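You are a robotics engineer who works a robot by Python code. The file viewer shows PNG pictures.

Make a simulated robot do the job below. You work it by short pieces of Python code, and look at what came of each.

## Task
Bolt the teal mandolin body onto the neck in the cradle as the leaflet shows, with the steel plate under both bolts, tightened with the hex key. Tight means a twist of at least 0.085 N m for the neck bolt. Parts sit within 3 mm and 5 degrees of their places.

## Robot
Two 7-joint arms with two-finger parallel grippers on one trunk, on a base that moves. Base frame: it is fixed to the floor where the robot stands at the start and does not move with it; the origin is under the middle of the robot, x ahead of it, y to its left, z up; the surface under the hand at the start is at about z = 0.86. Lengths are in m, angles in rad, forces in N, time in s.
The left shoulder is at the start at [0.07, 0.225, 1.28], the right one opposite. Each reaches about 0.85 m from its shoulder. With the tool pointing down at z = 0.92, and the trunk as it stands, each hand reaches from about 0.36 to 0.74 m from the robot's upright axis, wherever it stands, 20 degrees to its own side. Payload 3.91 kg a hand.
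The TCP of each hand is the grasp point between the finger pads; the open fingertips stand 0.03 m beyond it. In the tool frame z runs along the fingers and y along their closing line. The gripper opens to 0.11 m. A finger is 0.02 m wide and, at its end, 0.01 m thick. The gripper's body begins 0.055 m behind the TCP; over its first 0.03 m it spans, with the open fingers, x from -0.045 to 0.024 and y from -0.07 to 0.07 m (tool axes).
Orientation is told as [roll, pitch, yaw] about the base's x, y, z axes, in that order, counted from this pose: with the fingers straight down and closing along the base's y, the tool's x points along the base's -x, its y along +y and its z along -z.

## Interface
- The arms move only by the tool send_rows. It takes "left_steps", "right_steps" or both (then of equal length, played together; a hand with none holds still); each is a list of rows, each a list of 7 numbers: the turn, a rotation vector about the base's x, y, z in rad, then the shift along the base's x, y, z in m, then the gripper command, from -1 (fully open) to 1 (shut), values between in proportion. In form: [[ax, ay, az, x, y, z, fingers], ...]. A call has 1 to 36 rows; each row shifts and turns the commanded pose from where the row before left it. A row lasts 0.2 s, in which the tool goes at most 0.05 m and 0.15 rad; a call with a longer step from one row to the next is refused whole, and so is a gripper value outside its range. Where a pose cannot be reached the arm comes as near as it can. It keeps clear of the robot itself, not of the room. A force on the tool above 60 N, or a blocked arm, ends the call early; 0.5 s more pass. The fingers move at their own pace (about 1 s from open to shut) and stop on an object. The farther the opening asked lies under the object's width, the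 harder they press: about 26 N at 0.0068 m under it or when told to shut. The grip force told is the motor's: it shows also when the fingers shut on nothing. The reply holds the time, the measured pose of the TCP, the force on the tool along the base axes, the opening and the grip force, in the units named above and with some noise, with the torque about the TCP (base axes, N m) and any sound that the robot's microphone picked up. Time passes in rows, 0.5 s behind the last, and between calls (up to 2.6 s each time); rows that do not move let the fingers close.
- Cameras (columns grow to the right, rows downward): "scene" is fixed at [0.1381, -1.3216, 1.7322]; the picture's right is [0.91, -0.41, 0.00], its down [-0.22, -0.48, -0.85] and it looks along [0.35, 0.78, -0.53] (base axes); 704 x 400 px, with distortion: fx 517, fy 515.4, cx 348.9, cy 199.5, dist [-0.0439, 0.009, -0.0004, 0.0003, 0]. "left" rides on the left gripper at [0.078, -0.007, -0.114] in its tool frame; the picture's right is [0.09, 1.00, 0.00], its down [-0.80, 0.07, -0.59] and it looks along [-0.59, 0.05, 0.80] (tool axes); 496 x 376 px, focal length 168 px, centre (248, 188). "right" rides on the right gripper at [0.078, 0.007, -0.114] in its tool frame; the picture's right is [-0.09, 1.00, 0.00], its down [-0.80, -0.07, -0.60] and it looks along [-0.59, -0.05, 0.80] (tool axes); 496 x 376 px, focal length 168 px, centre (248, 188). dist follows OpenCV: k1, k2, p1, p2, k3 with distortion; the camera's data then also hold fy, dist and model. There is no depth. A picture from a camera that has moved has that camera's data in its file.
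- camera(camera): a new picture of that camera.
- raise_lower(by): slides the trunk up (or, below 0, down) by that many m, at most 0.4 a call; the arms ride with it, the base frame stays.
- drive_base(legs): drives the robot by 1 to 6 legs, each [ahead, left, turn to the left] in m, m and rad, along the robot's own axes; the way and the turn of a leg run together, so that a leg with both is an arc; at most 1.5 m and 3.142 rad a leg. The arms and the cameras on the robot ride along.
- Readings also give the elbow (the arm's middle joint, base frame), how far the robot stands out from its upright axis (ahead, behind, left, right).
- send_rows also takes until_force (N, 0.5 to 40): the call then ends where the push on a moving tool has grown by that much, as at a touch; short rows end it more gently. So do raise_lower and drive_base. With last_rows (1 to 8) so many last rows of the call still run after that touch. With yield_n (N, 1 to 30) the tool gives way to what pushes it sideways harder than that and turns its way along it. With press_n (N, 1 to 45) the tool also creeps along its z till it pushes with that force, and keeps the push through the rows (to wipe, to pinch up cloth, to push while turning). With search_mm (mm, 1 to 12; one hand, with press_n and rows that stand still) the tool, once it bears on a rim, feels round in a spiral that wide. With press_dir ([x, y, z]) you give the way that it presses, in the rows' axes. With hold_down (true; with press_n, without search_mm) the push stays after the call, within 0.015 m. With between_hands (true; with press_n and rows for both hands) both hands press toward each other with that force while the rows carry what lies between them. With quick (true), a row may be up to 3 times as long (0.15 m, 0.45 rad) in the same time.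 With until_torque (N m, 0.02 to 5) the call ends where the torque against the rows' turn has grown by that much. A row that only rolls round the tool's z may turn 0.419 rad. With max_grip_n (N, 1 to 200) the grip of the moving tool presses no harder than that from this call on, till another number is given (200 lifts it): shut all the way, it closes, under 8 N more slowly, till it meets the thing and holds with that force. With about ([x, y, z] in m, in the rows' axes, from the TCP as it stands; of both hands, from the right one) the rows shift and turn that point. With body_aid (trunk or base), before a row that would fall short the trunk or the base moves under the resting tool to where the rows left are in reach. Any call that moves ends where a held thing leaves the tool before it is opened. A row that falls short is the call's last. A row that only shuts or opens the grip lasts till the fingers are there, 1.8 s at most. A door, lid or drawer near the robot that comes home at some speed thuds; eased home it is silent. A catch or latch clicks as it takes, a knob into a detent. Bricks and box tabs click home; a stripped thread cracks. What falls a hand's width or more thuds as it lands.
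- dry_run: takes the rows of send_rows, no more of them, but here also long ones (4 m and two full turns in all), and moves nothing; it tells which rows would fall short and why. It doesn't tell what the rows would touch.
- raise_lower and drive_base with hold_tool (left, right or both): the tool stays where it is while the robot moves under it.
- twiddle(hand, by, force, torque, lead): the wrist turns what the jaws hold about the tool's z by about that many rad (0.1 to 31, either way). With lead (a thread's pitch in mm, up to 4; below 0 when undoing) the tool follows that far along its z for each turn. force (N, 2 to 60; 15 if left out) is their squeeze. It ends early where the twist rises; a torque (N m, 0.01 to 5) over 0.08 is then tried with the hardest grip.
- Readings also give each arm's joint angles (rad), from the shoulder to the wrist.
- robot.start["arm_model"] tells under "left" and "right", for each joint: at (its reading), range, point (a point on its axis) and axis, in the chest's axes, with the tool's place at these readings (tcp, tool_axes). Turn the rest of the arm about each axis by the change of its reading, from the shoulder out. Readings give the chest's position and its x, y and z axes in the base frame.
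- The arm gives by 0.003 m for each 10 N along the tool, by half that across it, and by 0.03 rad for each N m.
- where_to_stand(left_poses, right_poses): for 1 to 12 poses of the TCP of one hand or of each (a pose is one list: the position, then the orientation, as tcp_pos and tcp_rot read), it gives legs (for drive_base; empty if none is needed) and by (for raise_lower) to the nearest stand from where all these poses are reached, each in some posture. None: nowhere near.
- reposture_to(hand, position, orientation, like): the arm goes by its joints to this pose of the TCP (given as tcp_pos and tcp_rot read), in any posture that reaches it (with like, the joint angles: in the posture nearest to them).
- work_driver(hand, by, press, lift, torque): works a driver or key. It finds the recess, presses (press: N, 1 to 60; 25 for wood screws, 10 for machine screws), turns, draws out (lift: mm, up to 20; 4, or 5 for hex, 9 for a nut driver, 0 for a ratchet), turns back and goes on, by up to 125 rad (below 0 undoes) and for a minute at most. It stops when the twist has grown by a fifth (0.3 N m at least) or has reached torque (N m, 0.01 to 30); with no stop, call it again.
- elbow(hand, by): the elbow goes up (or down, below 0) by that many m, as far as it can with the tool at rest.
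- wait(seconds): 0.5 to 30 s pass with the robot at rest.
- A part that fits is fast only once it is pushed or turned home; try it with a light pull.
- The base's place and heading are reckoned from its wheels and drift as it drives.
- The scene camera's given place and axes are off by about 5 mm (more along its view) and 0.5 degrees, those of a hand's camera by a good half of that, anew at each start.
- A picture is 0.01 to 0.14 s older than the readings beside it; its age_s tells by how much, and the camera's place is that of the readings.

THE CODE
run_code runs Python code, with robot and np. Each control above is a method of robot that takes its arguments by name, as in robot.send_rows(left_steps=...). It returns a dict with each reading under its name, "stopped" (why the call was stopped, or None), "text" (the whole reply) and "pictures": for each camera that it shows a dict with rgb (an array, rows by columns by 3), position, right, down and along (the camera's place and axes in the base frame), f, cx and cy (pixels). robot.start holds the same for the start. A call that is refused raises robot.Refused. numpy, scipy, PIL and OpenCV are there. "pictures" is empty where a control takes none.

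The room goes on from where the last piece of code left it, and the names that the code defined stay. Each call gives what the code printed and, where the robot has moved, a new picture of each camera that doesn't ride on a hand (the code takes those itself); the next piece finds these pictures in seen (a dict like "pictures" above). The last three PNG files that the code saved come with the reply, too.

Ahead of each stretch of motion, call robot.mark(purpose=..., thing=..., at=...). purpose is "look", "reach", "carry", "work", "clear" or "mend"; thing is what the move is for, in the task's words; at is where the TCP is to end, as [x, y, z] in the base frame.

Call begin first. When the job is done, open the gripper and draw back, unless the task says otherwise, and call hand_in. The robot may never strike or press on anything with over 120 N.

Request:
begin()

```text
The code runs in /workdir/runs/start0.
time: 0.0
left_tcp_pos: [0.5092, 0.0557, 1.223]
left_tcp_rot: [0.001, 0.0, -0.001]
left_contact_force: [0.5, 0.7, 0.0]
left_wrist_torque: [-0.04, -0.03, 0.02]
left_opening: 0.1098
left_grasp_force: 0.0
left_joint angles: [2.325, 0.197, -2.014, 1.405, -1.461, 0.764, 2.651]
left_elbow: [0.2899, 0.2656, 1.4788]
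right_tcp_pos: [0.353, -0.3705, 1.1416]
right_tcp_rot: [0.0, 0.002, 0.001]
right_contact_force: [-0.2, 0.2, 0.0]
right_wrist_torque: [0.02, -0.01, 0.0]
right_opening: 0.1101
right_grasp_force: 0.0
right_joint angles: [0.038, 2.026, 0.178, 2.182, -1.468, 0.49, 2.239]
right_elbow: [0.086, -0.4936, 1.4137]
trunk travel left (down, up): [-0.775, 0.165]
robot x, y, heading: [-0.004, 0.0021, 0.002]
stands out: [0.561, 0.265, 0.34, 0.576]
chest position: [0.0043, -0.0012, 1.2795]
chest axes: [[1.0, 0.0, -0.0035], [0.0, 1.0, 0.0016], [0.0035, -0.0016, 1.0]]
at 0 s; pictures: scene
```

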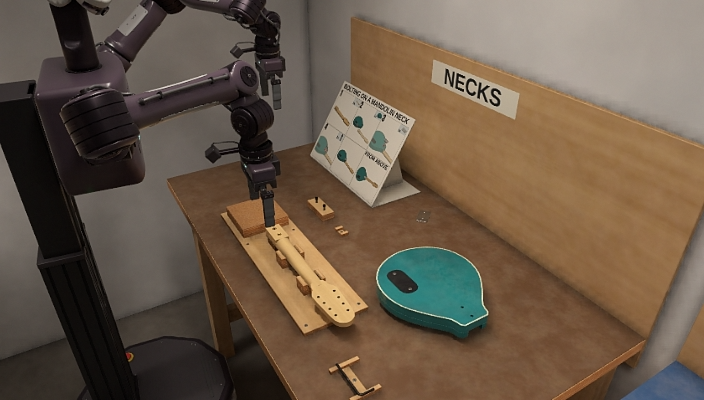

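```python
from PIL import Image
import cv2, json
print(robot.start.keys())
def save(p, name, s=1):
    im = Image.fromarray(p['rgb'])
    if s!=1: im = im.resize((im.width*s, im.height*s), Image.LANCZOS)
    im.save(name)
P={}
for c in ['scene','left','right']:
    r=robot.camera(camera=c)
    P[c]=r['pictures'][c]
    print(c,{k:v for k,v in P[c].items() if k!='rgb'})
save(P['scene'],'s.png',2); save(P['left'],'l.png',2); save(P['right'],'r.png',2)
print(robot.start['arm_model'])
```

```text
dict_keys(['stopped', 'text', 'time', 'left_tcp_pos', 'left_tcp_rot', 'left_contact_force', 'left_wrist_torque', 'left_opening', 'left_grasp_force', 'left_joint angles', 'left_elbow', 'right_tcp_pos', 'right_tcp_rot', 'right_contact_force', 'right_wrist_torque', 'right_opening', 'right_grasp_force', 'right_joint angles', 'right_elbow', 'trunk travel left (down, up)', 'robot x, y, heading', 'stands out', 'chest position', 'chest axes', 'pictures', 'arm_model'])
scene {'position': array([ 0.1381, -1.3216,  1.7322]), 'right': array([ 0.9113, -0.4117,  0.    ]), 'down': array([-0.2163, -0.4787, -0.8509]), 'along': array([ 0.3504,  0.7755, -0.5253]), 'f': 517.0, 'cx': 348.9, 'cy': 199.5, 'fy': 515.4, 'dist': array([-0.0439,  0.009 , -0.0004,  0.0003,  0.    ]), 'model': 'radial', 'age_s': 0.024}
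left {'position': array([0.4311, 0.0481, 1.3366]), 'right': array([-8.740e-02,  9.961e-01,  8.000e-04]), 'down': array([0.8016, 0.0698, 0.5939]), 'along': array([ 0.5915,  0.0526, -0.8046]), 'f': 168.0, 'cx': 248.0, 'cy': 188.0, 'age_s': 0.022}
right {'position': array([ 0.2747, -0.3647,  1.2553]), 'right': array([0.0905, 0.9959, 0.0012]), 'down': array([ 0.8012, -0.0736,  0.5939]), 'along': array([ 0.5915, -0.0528, -0.8045]), 'f': 168.0, 'cx': 248.0, 'cy': 188.0, 'age_s': 0.021}
{'left': {'at': [2.32565, 0.19775, -2.01481, 1.40447, -1.46049, 0.76533, 2.65063], 'range': [[-1.15192, 2.96706], [-0.40143, 2.56563], [-2.56563, 2.56563], [0.03491, 2.51327], [-1.46608, 1.46608], [-2.00713, 2.00713], [-3.00197, 3.00197]], 'point': [[0.0655, 0.157, 0.0002], [0.0655, 0.227, 0.0001], [0.1296, 0.2448, 0.0607], [0.2876, 0.2685, 0.1985], [0.453, 0.0357, 0.1913], [0.4992, 0.0601, 0.1374], [0.4995, 0.06, 0.0824]], 'axis': [[0.0, -1.0, 0.0016], [-0.6877, 0.0011, 0.726], [-0.7119, -0.1975, -0.674], [0.5598, 0.42, -0.7143], [-0.6318, -0.3415, -0.6959], [-0.4713, 0.8819, -0.0048], [-0.0062, 0.0022, 1.0]], 'slides': [False, False, False, False, False, False, False], 'tcp': [0.5003, 0.0597, -0.0526], 'tool_axes': [[-1.0, 0.0002, -0.0062], [0.0002, 1.0, -0.0022], [0.0062, -0.0022, -1.0]]}, 'right': {'at': [0.03892, 2.02563, 0.17837, 2.18114, -1.46712, 0.49061, 2.23978], 'range': [[-1.15192, 2.96706], [-0.40143, 2.56563], [-2.56563, 2.56563], [0.03491, 2.51327], [-1.46608, 1.46608], [-2.00713, 2.00713], [-3.00197, 3.00197]], 'point': [[0.0655, -0.153, 0.0007], [0.0655, -0.223, 0.0008], [0.0638, -0.3038, 0.0404], [0.0795, -0.4907, 0.1369], [0.3214, -0.3396, 0.1214], [0.3438, -0.3675, 0.0555], [0.3441, -0.3676, 0.0005]], 'axis': [[0.0, -1.0, 0.0016], [-0.9991, -0.0001, -0.0425], [-0.0187, -0.8977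, 0.4403], [-0.2149, 0.4337, 0.8751], [0.5444, -0.6907, 0.476], [0.7843, 0.6204, 0.0033], [0.006, -0.0023, -1.0]], 'slides': [False, False, False, False, False, False, False], 'tcp': [0.3449, -0.3679, -0.1345], 'tool_axes': [[-1.0, -0.0002, -0.006], [-0.0002, 1.0, -0.0023], [0.006, -0.0023, -1.0]]}}
at 0 s; pictures: s.png, l.png, r.png
```

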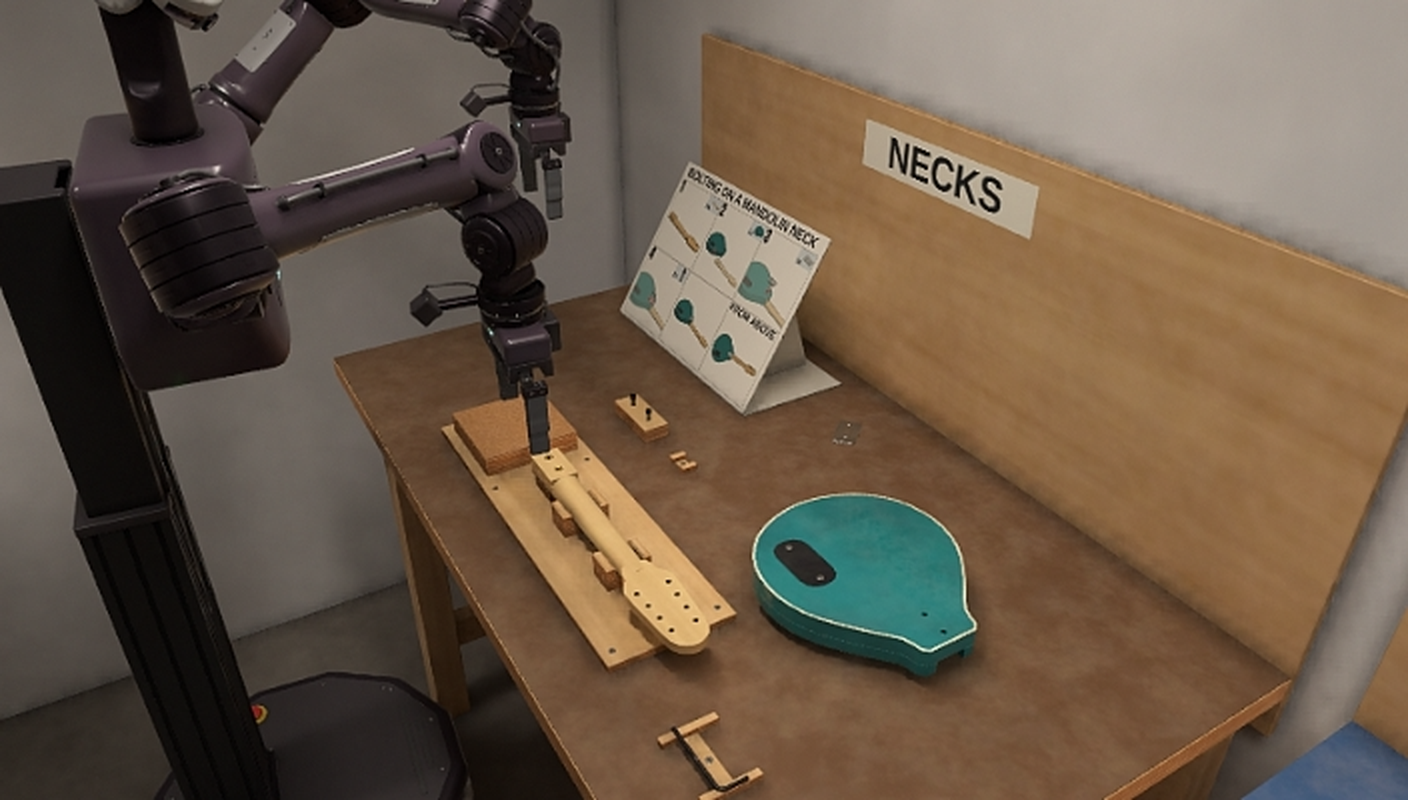

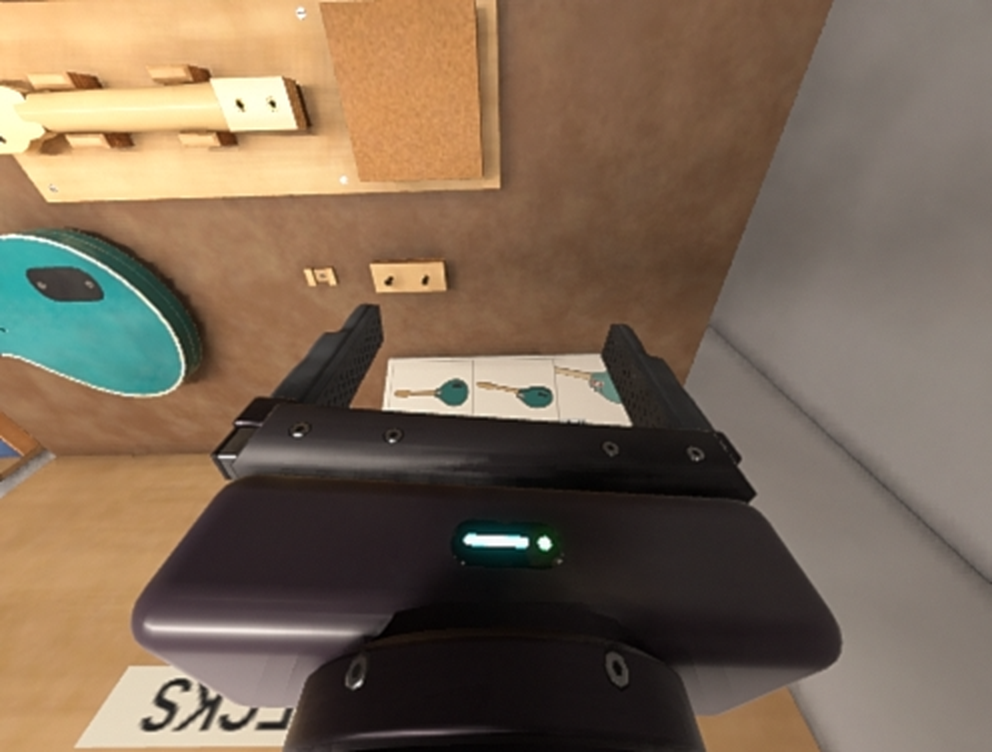

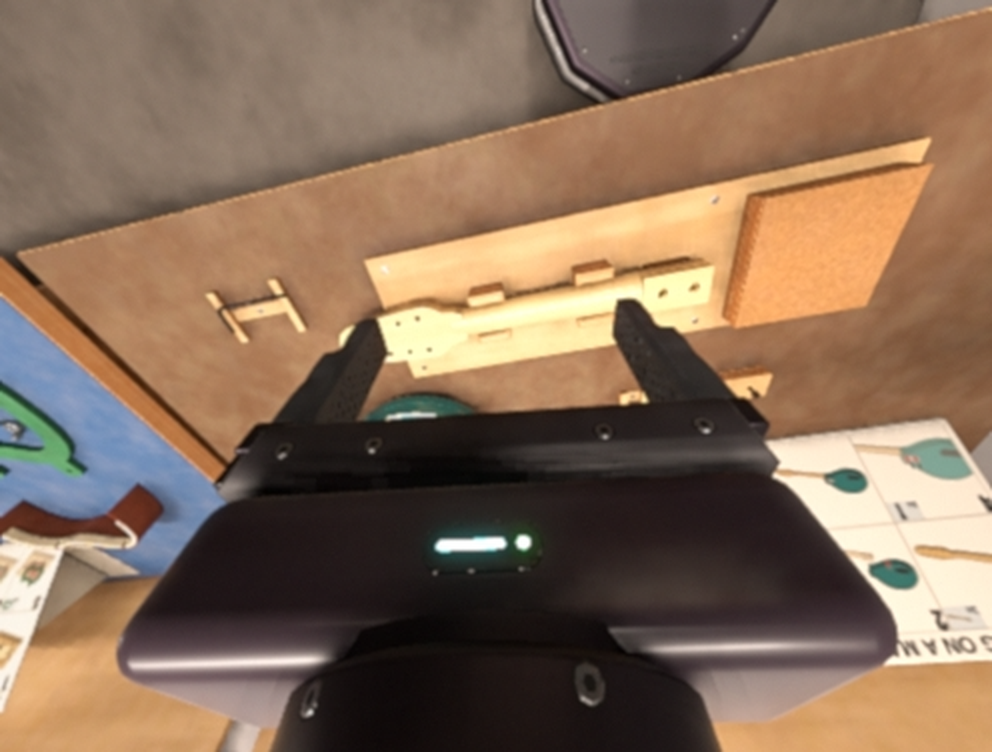

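```python
def avg(c,n=8):
    ps=[robot.camera(camera=c)['pictures'][c] for _ in range(n)]
    p=dict(ps[-1]); p['rgb']=np.mean([q['rgb'].astype(float) for q in ps],0).round().astype(np.uint8)
    for k in ['position','right','down','along']:
        p[k]=np.mean([np.array(q[k]) for q in ps],0)
    return p
def crop(p,box,s,name=None,grid=0):
    x0,y0,x1,y1=box
    im=cv2.resize(p['rgb'][y0:y1,x0:x1],None,fx=s,fy=s,interpolation=cv2.INTER_CUBIC)
    im=np.ascontiguousarray(im)
    if grid:
        for x in range((x0//grid+1)*grid,x1,grid):
            X=int((x-x0+.5)*s); cv2.line(im,(X,0),(X,8),(255,0,0),1); cv2.putText(im,str(x),(X-12,20),0,.4,(255,0,0),1)
        for y in range((y0//grid+1)*grid,y1,grid):
            Y=int((y-y0+.5)*s); cv2.line(im,(0,Y),(8,Y),(255,0,0),1); cv2.putText(im,str(y),(10,Y+4),0,.4,(255,0,0),1)
    if name: Image.fromarray(im).save(name)
    return im
S0=avg('scene',12); L0=avg('left',8); R0=avg('right',8)
crop(S0,(300,70,430,215),7,'a.png',10)
crop(S0,(210,180,450,345),5,'b.png',10)
crop(S0,(300,230,510,400),6,'c.png',10)
```

```text
at 0 s; pictures: a.png, b.png, c.png
```

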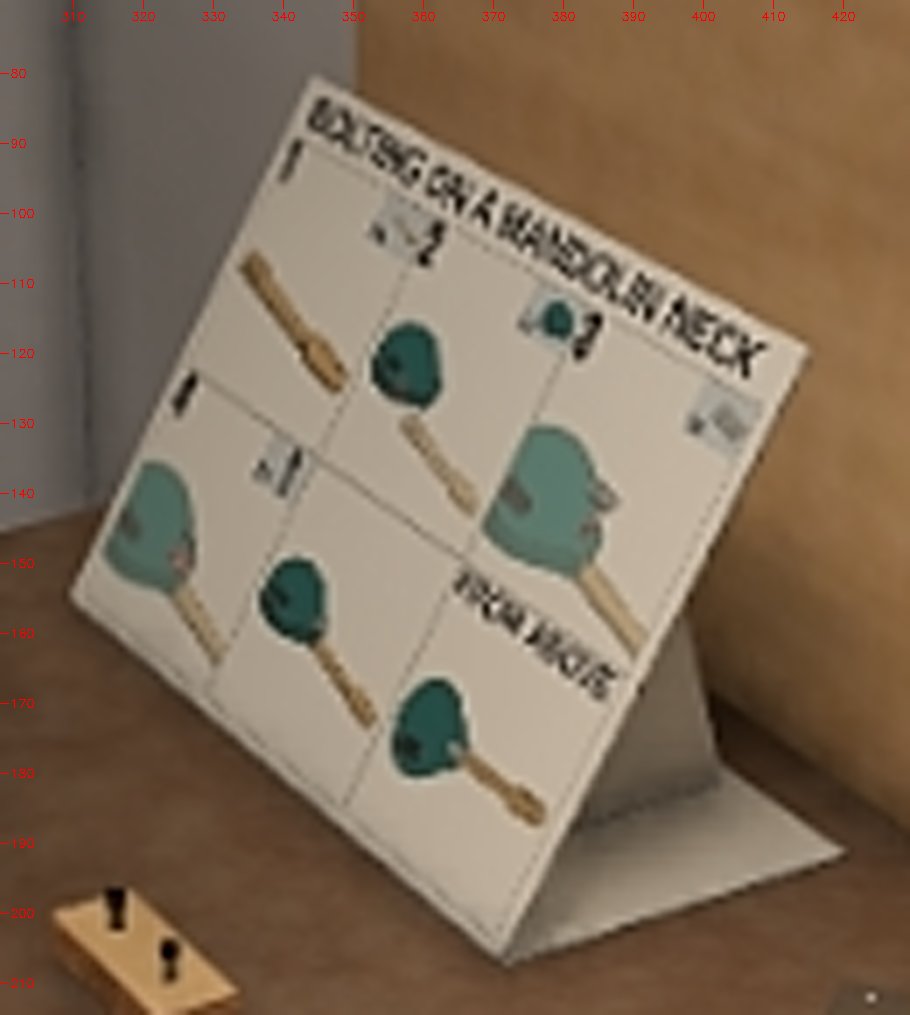

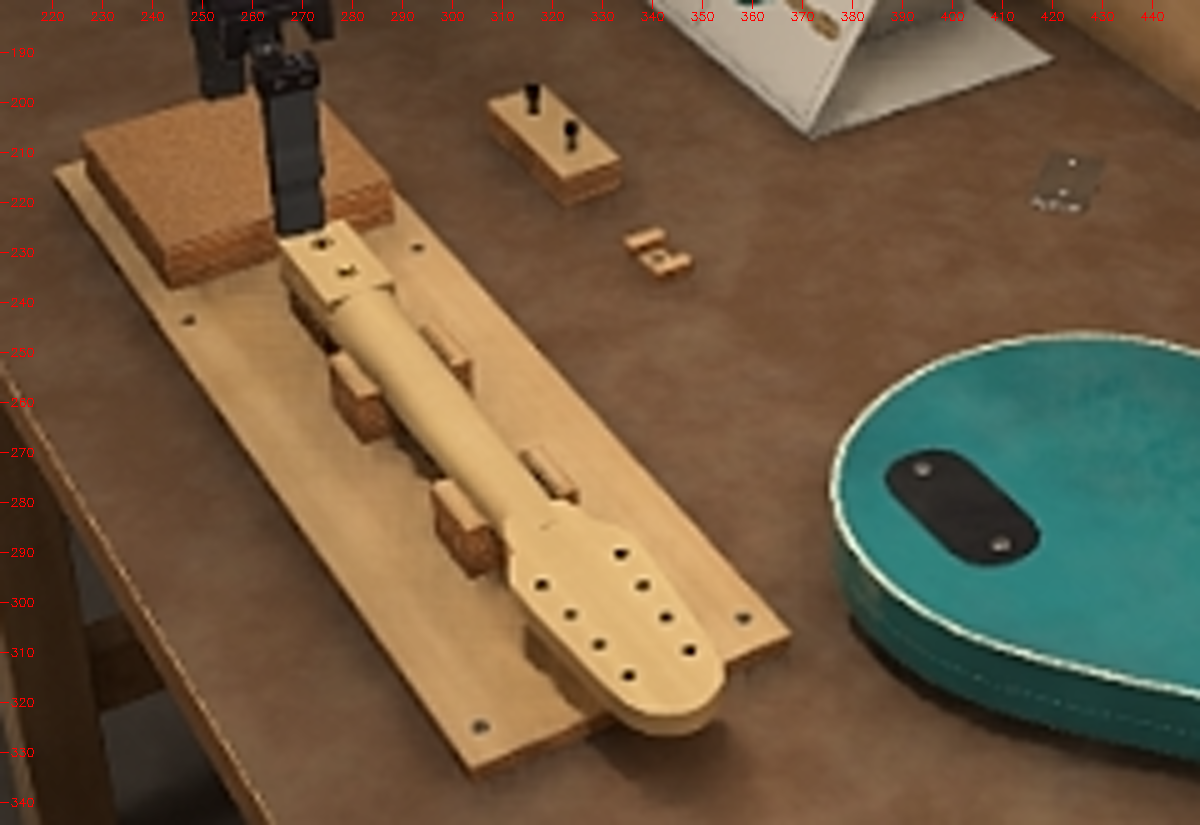

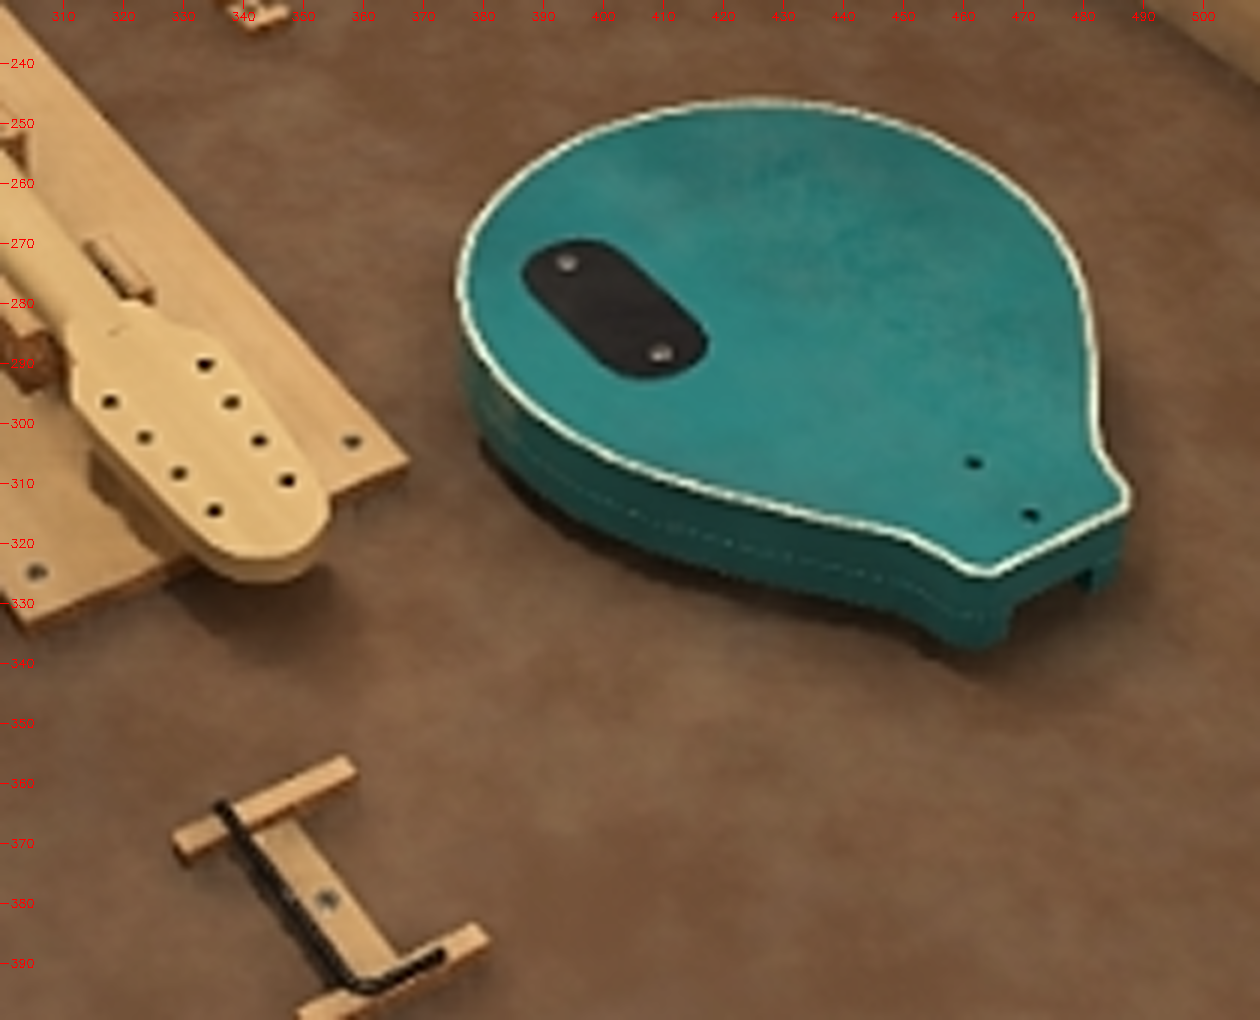

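```python
def ray(p,u,v):
    f=p['f']; fy=p.get('fy',f)
    if 'dist' in p:
        K=np.array([[f,0,p['cx']],[0,fy,p['cy']],[0,0,1.]])
        x,y=cv2.undistortPoints(np.array([[[u,v]]],float),K,np.array(p['dist'],float)).ravel()
    else:
        x=(u-p['cx'])/f; y=(v-p['cy'])/fy
    d=x*np.array(p['right'])+y*np.array(p['down'])+np.array(p['along'])
    return np.array(p['position'],float), d/np.linalg.norm(d)
def onz(p,u,v,z):
    o,d=ray(p,u,v); return o+d*(z-o[2])/d[2]
def proj(p,X):
    X=np.atleast_2d(np.array(X,float))-np.array(p['position'])
    zc=X@np.array(p['along']); x=X@np.array(p['right'])/zc; y=X@np.array(p['down'])/zc
    if 'dist' in p:
        k1,k2,p1,p2,k3=p['dist']; r2=x*x+y*y; k=1+k1*r2+k2*r2*r2+k3*r2**3
        x,y=x*k+2*p1*x*y+p2*(r2+2*x*x), y*k+p1*(r2+2*y*y)+2*p2*x*y
    return np.stack([p['f']*x+p['cx'],p.get('fy',p['f'])*y+p['cy']],1)
def tri(*obs):
    A=np.zeros((3,3)); b=np.zeros(3); rs=[]
    for p,u,v in obs:
        o,d=ray(p,u,v); M=np.eye(3)-np.outer(d,d); A+=M; b+=M@o; rs.append((o,M))
    X=np.linalg.solve(A,b)
    return X,[round(float(np.linalg.norm(M@(X-o))),4) for o,M in rs]
def ortho(p,z,xr,yr,res,name=None,grid=0.01,lab=None):
    # picture from above: up=+x, left=+y
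    xs=np.arange(xr[1],xr[0],-res); ys=np.arange(yr[1],yr[0],-res)
    YY,XX=np.meshgrid(ys,xs)
    uv=proj(p,np.stack([XX.ravel(),YY.ravel(),np.full(XX.size,z)],1)).astype(np.float32)
    im=cv2.remap(p['rgb'],uv[:,0].reshape(XX.shape),uv[:,1].reshape(XX.shape),cv2.INTER_CUBIC)
    if grid:
        for x in np.arange(np.ceil(xr[0]/grid)*grid,xr[1],grid):
            r=int(round((xr[1]-x)/res)); cv2.line(im,(0,r),(8,r),(255,0,0),1); cv2.putText(im,'%.3f'%x,(10,r+4),0,.38,(255,0,0),1)
        for y in np.arange(np.ceil(yr[0]/grid)*grid,yr[1],grid):
            c=int(round((yr[1]-y)/res)); cv2.line(im,(c,0),(c,8),(255,0,0),1); cv2.putText(im,'%.3f'%y,(c-22,20),0,.38,(255,0,0),1)
    if name: Image.fromarray(im).save(name)
    return im
np.set_printoptions(precision=4,suppress=True)
crop(L0,(0,0,260,210),5,'a.png',10)
crop(R0,(90,60,480,240),3,'b.png',20)
crop(S0,(405,200,440,230),20,'c.png',5)
```

```text
at 0 s; pictures: a.png, b.png, c.png
```

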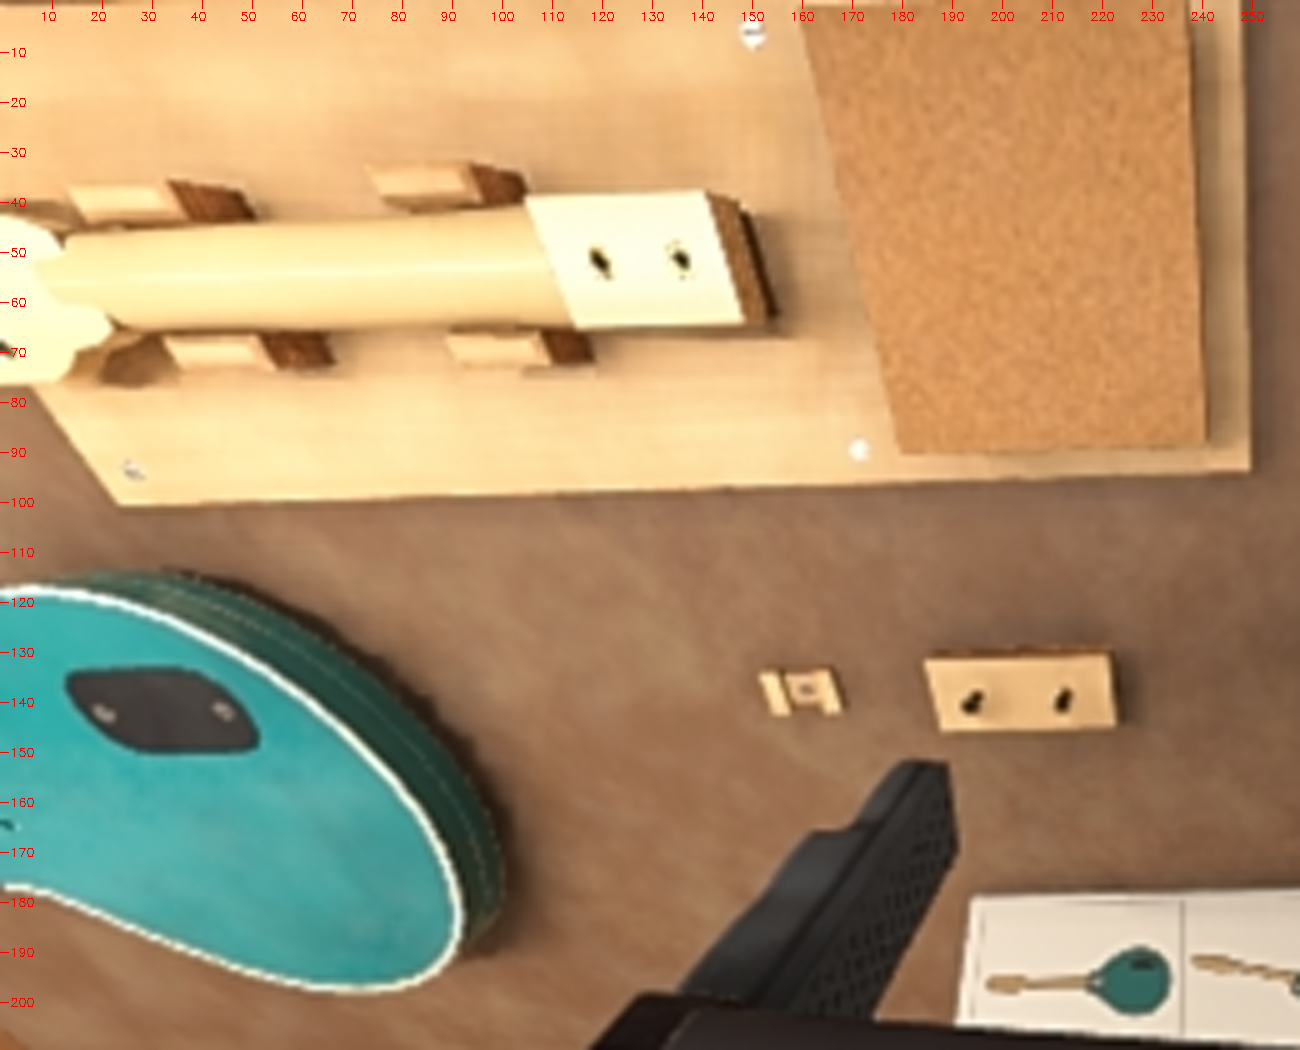

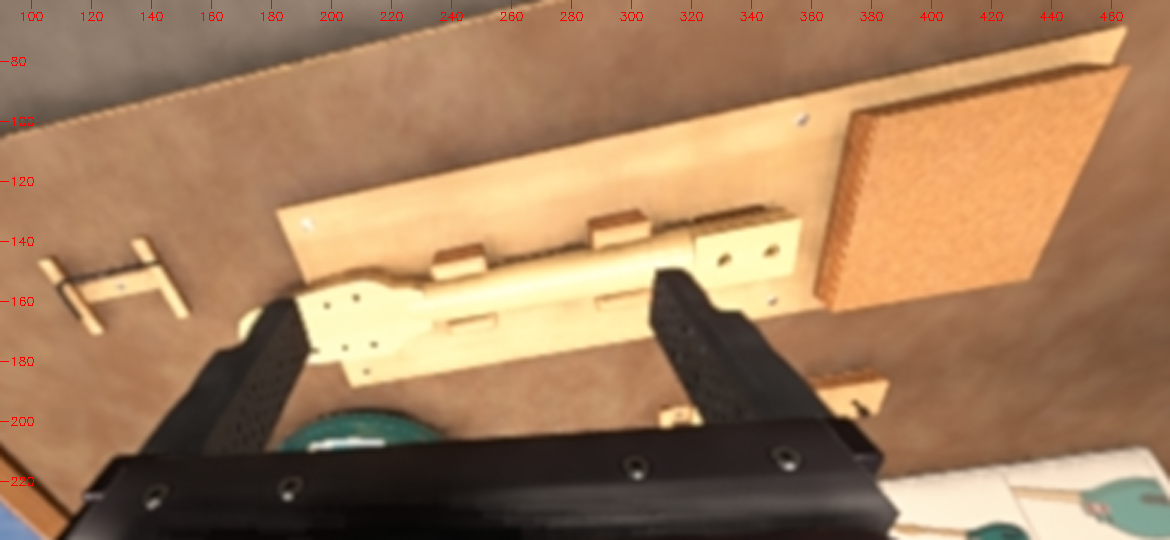

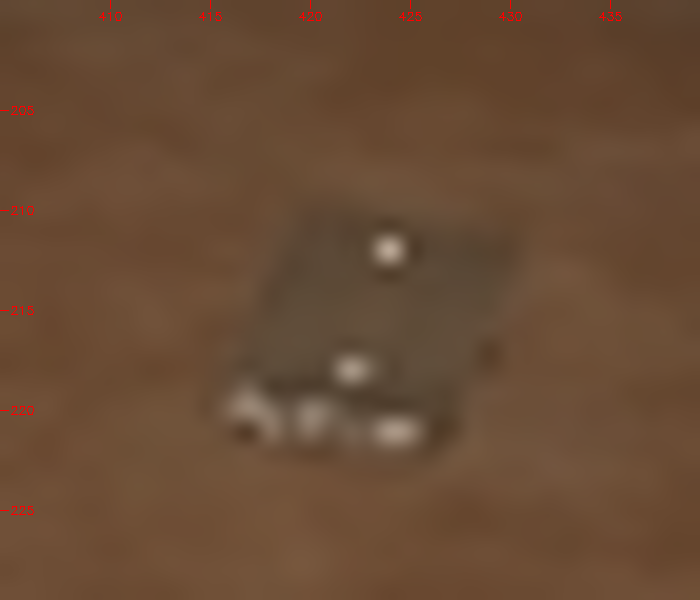

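```python
def c2(x0,y0,s,X,Y): return (x0+X/s-0.5, y0+Y/s-0.5)
sb=lambda X,Y:(S0,)+c2(210,180,5,X,Y)
sc=lambda X,Y:(S0,)+c2(300,230,6,X,Y)
la=lambda X,Y:(L0,)+c2(0,0,5,X,Y)
rb=lambda X,Y:(R0,)+c2(90,60,3,X,Y)
T={
'neck hole A (end)':[sb(321,243),la(681,259),rb(771,250)],
'neck hole B':[sb(346,271),la(600,262),rb(724,260)],
'board screw near':[sb(189,320),la(752,33),rb(802,119)],
'board screw far':[sb(417,247),la(859,449),rb(772,301)],
'board screw far2':[sb(743,618),la(132,469),rb(366,371)],
'board screw near2':[sb(480,726),rb(307,224)],
'rest screw':[sb(659,257),la(806,689),rb(682,415)],
'bolt L head':[sb(533,90),la(1063,705)],
'bolt R head':[sb(571,126),la(969,705)],
'cover screw1':[sc(567,262),la(223,710)],
'cover screw2':[sc(660,354),la(105,712)],
'key rest screw':[sc(327,899),rb(122,287)],
'cork c1':[sb(84,135),rb(1130,66)],
'cork c2':[sb(168,262),rb(873,114)],
'cork c3':[sb(391,183),la(901,455),rb(833,312)],
'heel c':[sb(279,240),la(706,191),rb(800,220)],
'heel c2':[sb(342,220),la(743,323),rb(793,274)],
'block c':[sb(620,158),la(942,732)],
'block c2':[sb(488,102),la(1112,654)],
}
for k,v in T.items(): print(k,*tri(*v))
for uv in [(423.9,211.9),(422.1,217.9)]: print(onz(S0,*uv,0.862))
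for XY in [(974,462),(1031,515)]: print(onz(*sc(*XY),0.9))
```

```text
neck hole A (end) [ 0.4292 -0.1702  0.916 ] [0.002, 0.0012, 0.0031]
neck hole B [ 0.4333 -0.2017  0.9163] [0.0021, 0.0008, 0.0028]
board screw near [ 0.3564 -0.1466  0.8695] [0.0016, 0.0021, 0.0034]
board screw far [ 0.4957 -0.131   0.8693] [0.0021, 0.0005, 0.0025]
board screw far2 [ 0.5364 -0.4898  0.8672] [0.0027, 0.0009, 0.0025]
board screw near2 [ 0.3956 -0.5055  0.8692] [0.0026, 0.0026]
rest screw [ 0.6235 -0.186   0.8608] [0.0033, 0.0017, 0.0025]
bolt L head [ 0.6069 -0.0339  0.8951] [0.0016, 0.0016]
bolt R head [ 0.6115 -0.0843  0.8961] [0.0021, 0.0021]
cover screw1 [ 0.6426 -0.4701  0.9102] [0.0021, 0.0021]
cover screw2 [ 0.6496 -0.534   0.9091] [0.0021, 0.0021]
key rest screw [ 0.4366 -0.6824  0.8587] [0.0019, 0.0019]
cork c1 [0.3382 0.0235 0.8993] [0.0028, 0.0028]
cork c2 [ 0.3534 -0.1121  0.888 ] [0.0031, 0.0031]
cork c3 [ 0.4921 -0.1005  0.8988] [0.0015, 0.0011, 0.0024]
heel c [ 0.409  -0.1556  0.9149] [0.0022, 0.0002, 0.0023]
heel c2 [ 0.4478 -0.1511  0.9159] [0.001, 0.0013, 0.0022]
block c [ 0.6348 -0.1061  0.8799] [0.0015, 0.0015]
block c2 [ 0.584  -0.0097  0.878 ] [0.0029, 0.0029]
[ 0.8994 -0.1989  0.862 ]
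[ 0.8769 -0.2254  0.862 ]
[ 0.7363 -0.6283  0.9   ]
[ 0.7393 -0.6611  0.9   ]
at 0 s; pictures: none, as the robot has not moved
```

```python
ortho(S0,0.86,(0.2,1.1),(-1.0,0.4),0.001,'a.png',grid=0.1)
ortho(S0,0.909,(0.55,0.86),(-0.72,-0.36),0.0004,'b.png',grid=0.02)
src=np.float32([c2(300,70,7,312,76),c2(300,70,7,810,347),c2(300,70,7,505,962),c2(300,70,7,70,597)])
H=cv2.getPerspectiveTransform(src,np.float32([[0,0],[1200,0],[1200,850],[0,850]]))
Image.fromarray(cv2.warpPerspective(S0['rgb'],H,(1200,850),flags=cv2.INTER_LANCZOS4)).save('c.png')
print(onz(S0,*src[2],0.86),onz(S0,*src[3],0.86))
print('table', onz(S0,167,179,.86),onz(S0,645,341,.86),onz(S0,297,399,.86))
print('leg', onz(S0,228,357,0), 'base', onz(S0,234,385,.25))
```

```text
[ 0.7666 -0.1039  0.86  ] [0.7171 0.3176 0.86  ]
table [0.203  0.3477 0.86  ] [ 1.0761 -0.862   0.86  ] [ 0.315 -0.68   0.86 ]
leg [0.2905 0.2741 0.    ] base [ 0.2583 -0.0883  0.25  ]
at 0 s; pictures: a.png, b.png, c.png
```

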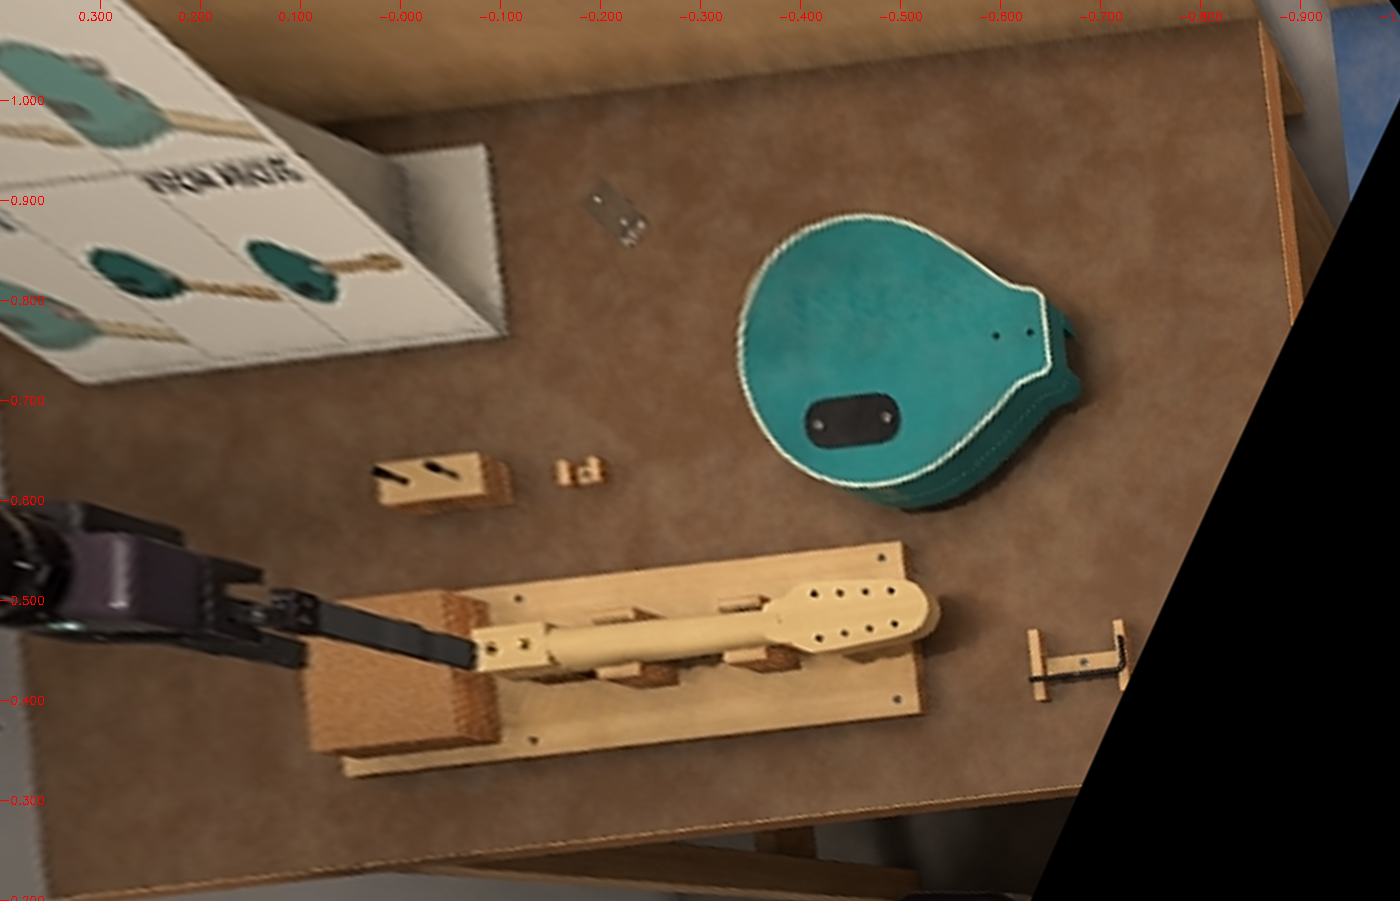

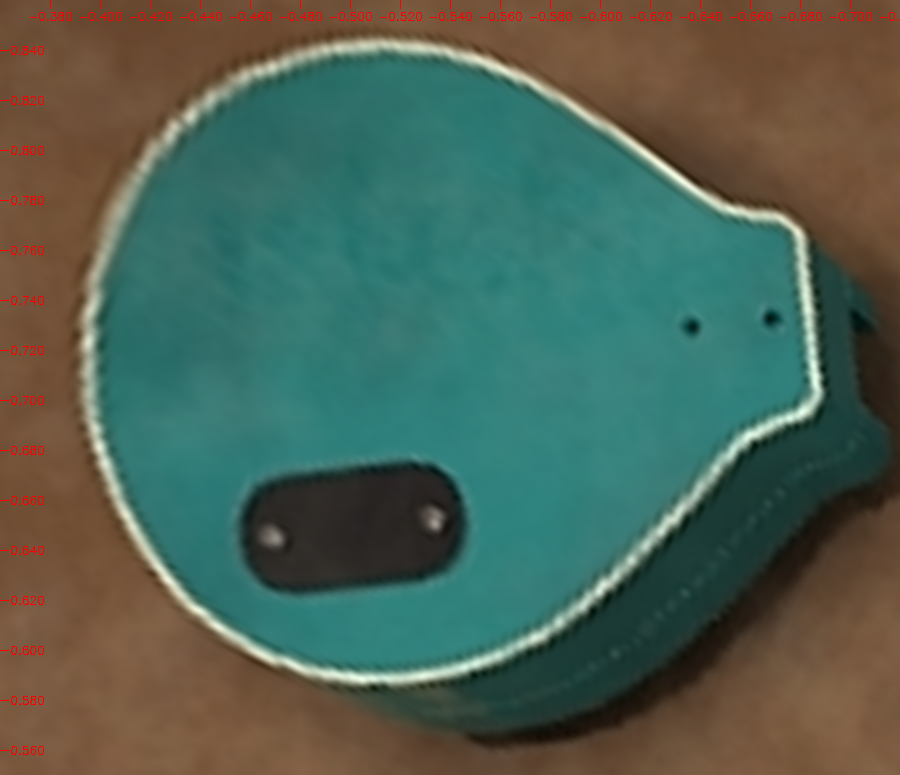

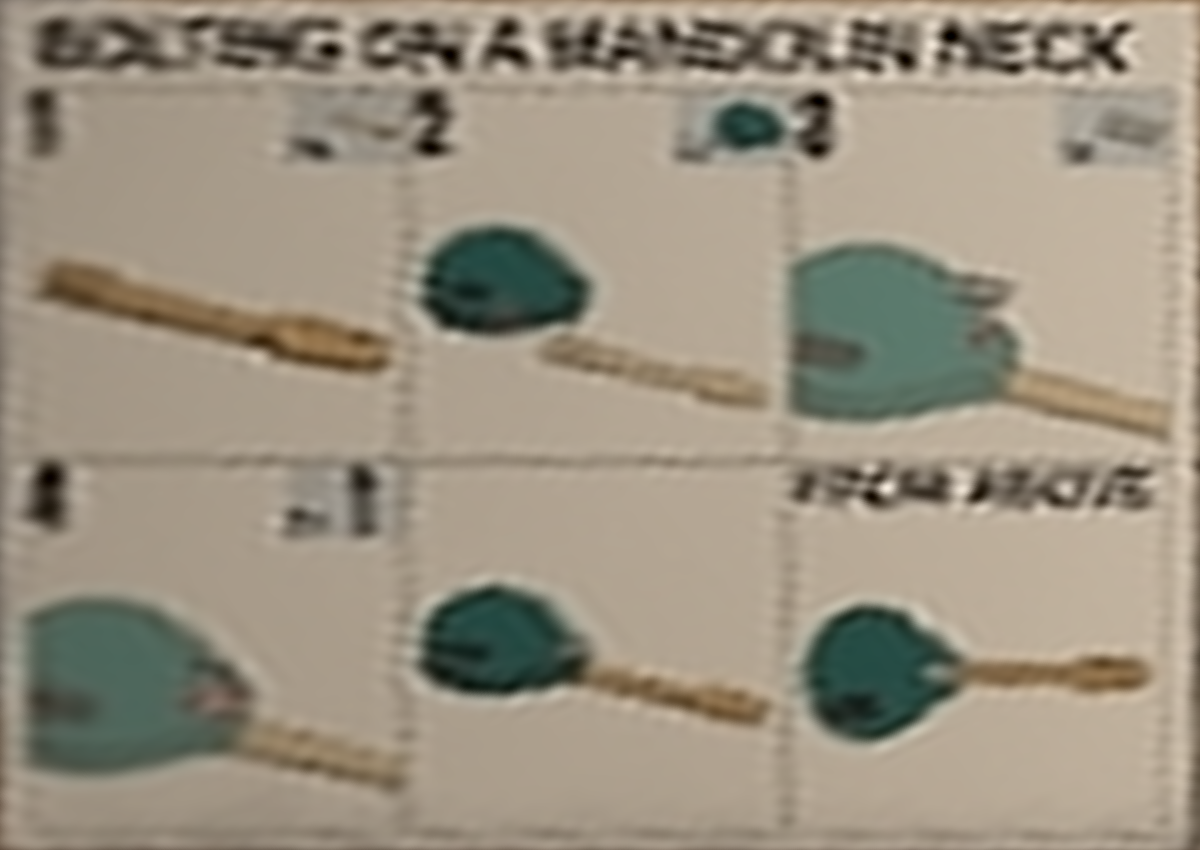

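```python
from scipy.spatial.transform import Rotation as Rot
from scipy.optimize import least_squares
RD=np.diag([-1.,1,-1])
def Rof(rpy): return Rot.from_euler('xyz',rpy).as_matrix()@RD
def rpyof(R): return Rot.from_matrix(R@RD).as_euler('xyz')
th=0.108
yR=th+np.pi/2; yL=th-np.pi/2
Lp=[[0.713,-0.395,0.905,0,0,yL],[0.713,-0.395,0.98,0,0,yL],[0.402,0.08,0.98,0,0,yL],[0.402,0.08,0.935,0,0,yL]]
Rp=[[0.733,-0.668,0.905,0,0,yR],[0.733,-0.668,0.98,0,0,yR],[0.433,-0.2,0.98,0,0,yR],[0.433,-0.2,0.935,0,0,yR]]
print(robot.where_to_stand(left_poses=Lp,right_poses=Rp)['text'])
print(robot.where_to_stand(left_poses=Lp[:2],right_poses=Rp[:2])['text'])
print(robot.where_to_stand(left_poses=Lp[2:],right_poses=Rp[2:])['text'])
for y in (-0.7,0.85,2.4,-2.3):
    print(y, robot.where_to_stand(right_poses=[[0.888,-0.212,0.89,0,0,y]])['text'])
    print(y, robot.where_to_stand(left_poses=[[0.888,-0.212,0.89,0,0,y]])['text'])
crop(S0,(440,295,500,350),16,'a.png',5)
crop(S0,(320,348,390,400),16,'b.png',5)
crop(L0,(0,105,110,205),10,'c.png',10)
```

```text
legs: [[0.225, -0.3, 0.0]]
by: 0.1
legs: [[0.3, -0.3, 0.0]]
by: 0.0
legs: []
by: 0.0
-0.7 legs: [[0.225, -0.075, 0.0], [0.0, 0.0, 0.524]]
by: 0.0
-0.7 legs: [[0.3, -0.375, 0.0]]
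by: -0.1
0.85 legs: [[0.225, -0.075, 0.0], [0.0, 0.0, 0.524]]
by: 0.0
0.85 legs: [[0.3, -0.375, 0.0]]
by: -0.1
2.4 legs: [[0.225, -0.075, 0.0], [0.0, 0.0, 0.524]]
by: 0.0
2.4 legs: [[0.3, -0.375, 0.0]]
by: -0.1
-2.3 legs: [[0.225, -0.075, 0.0], [0.0, 0.0, 0.524]]
by: 0.0
-2.3 legs: [[0.3, -0.375, 0.0]]
by: -0.1
at 0 s; pictures: scene, a.png, b.png, c.png
```

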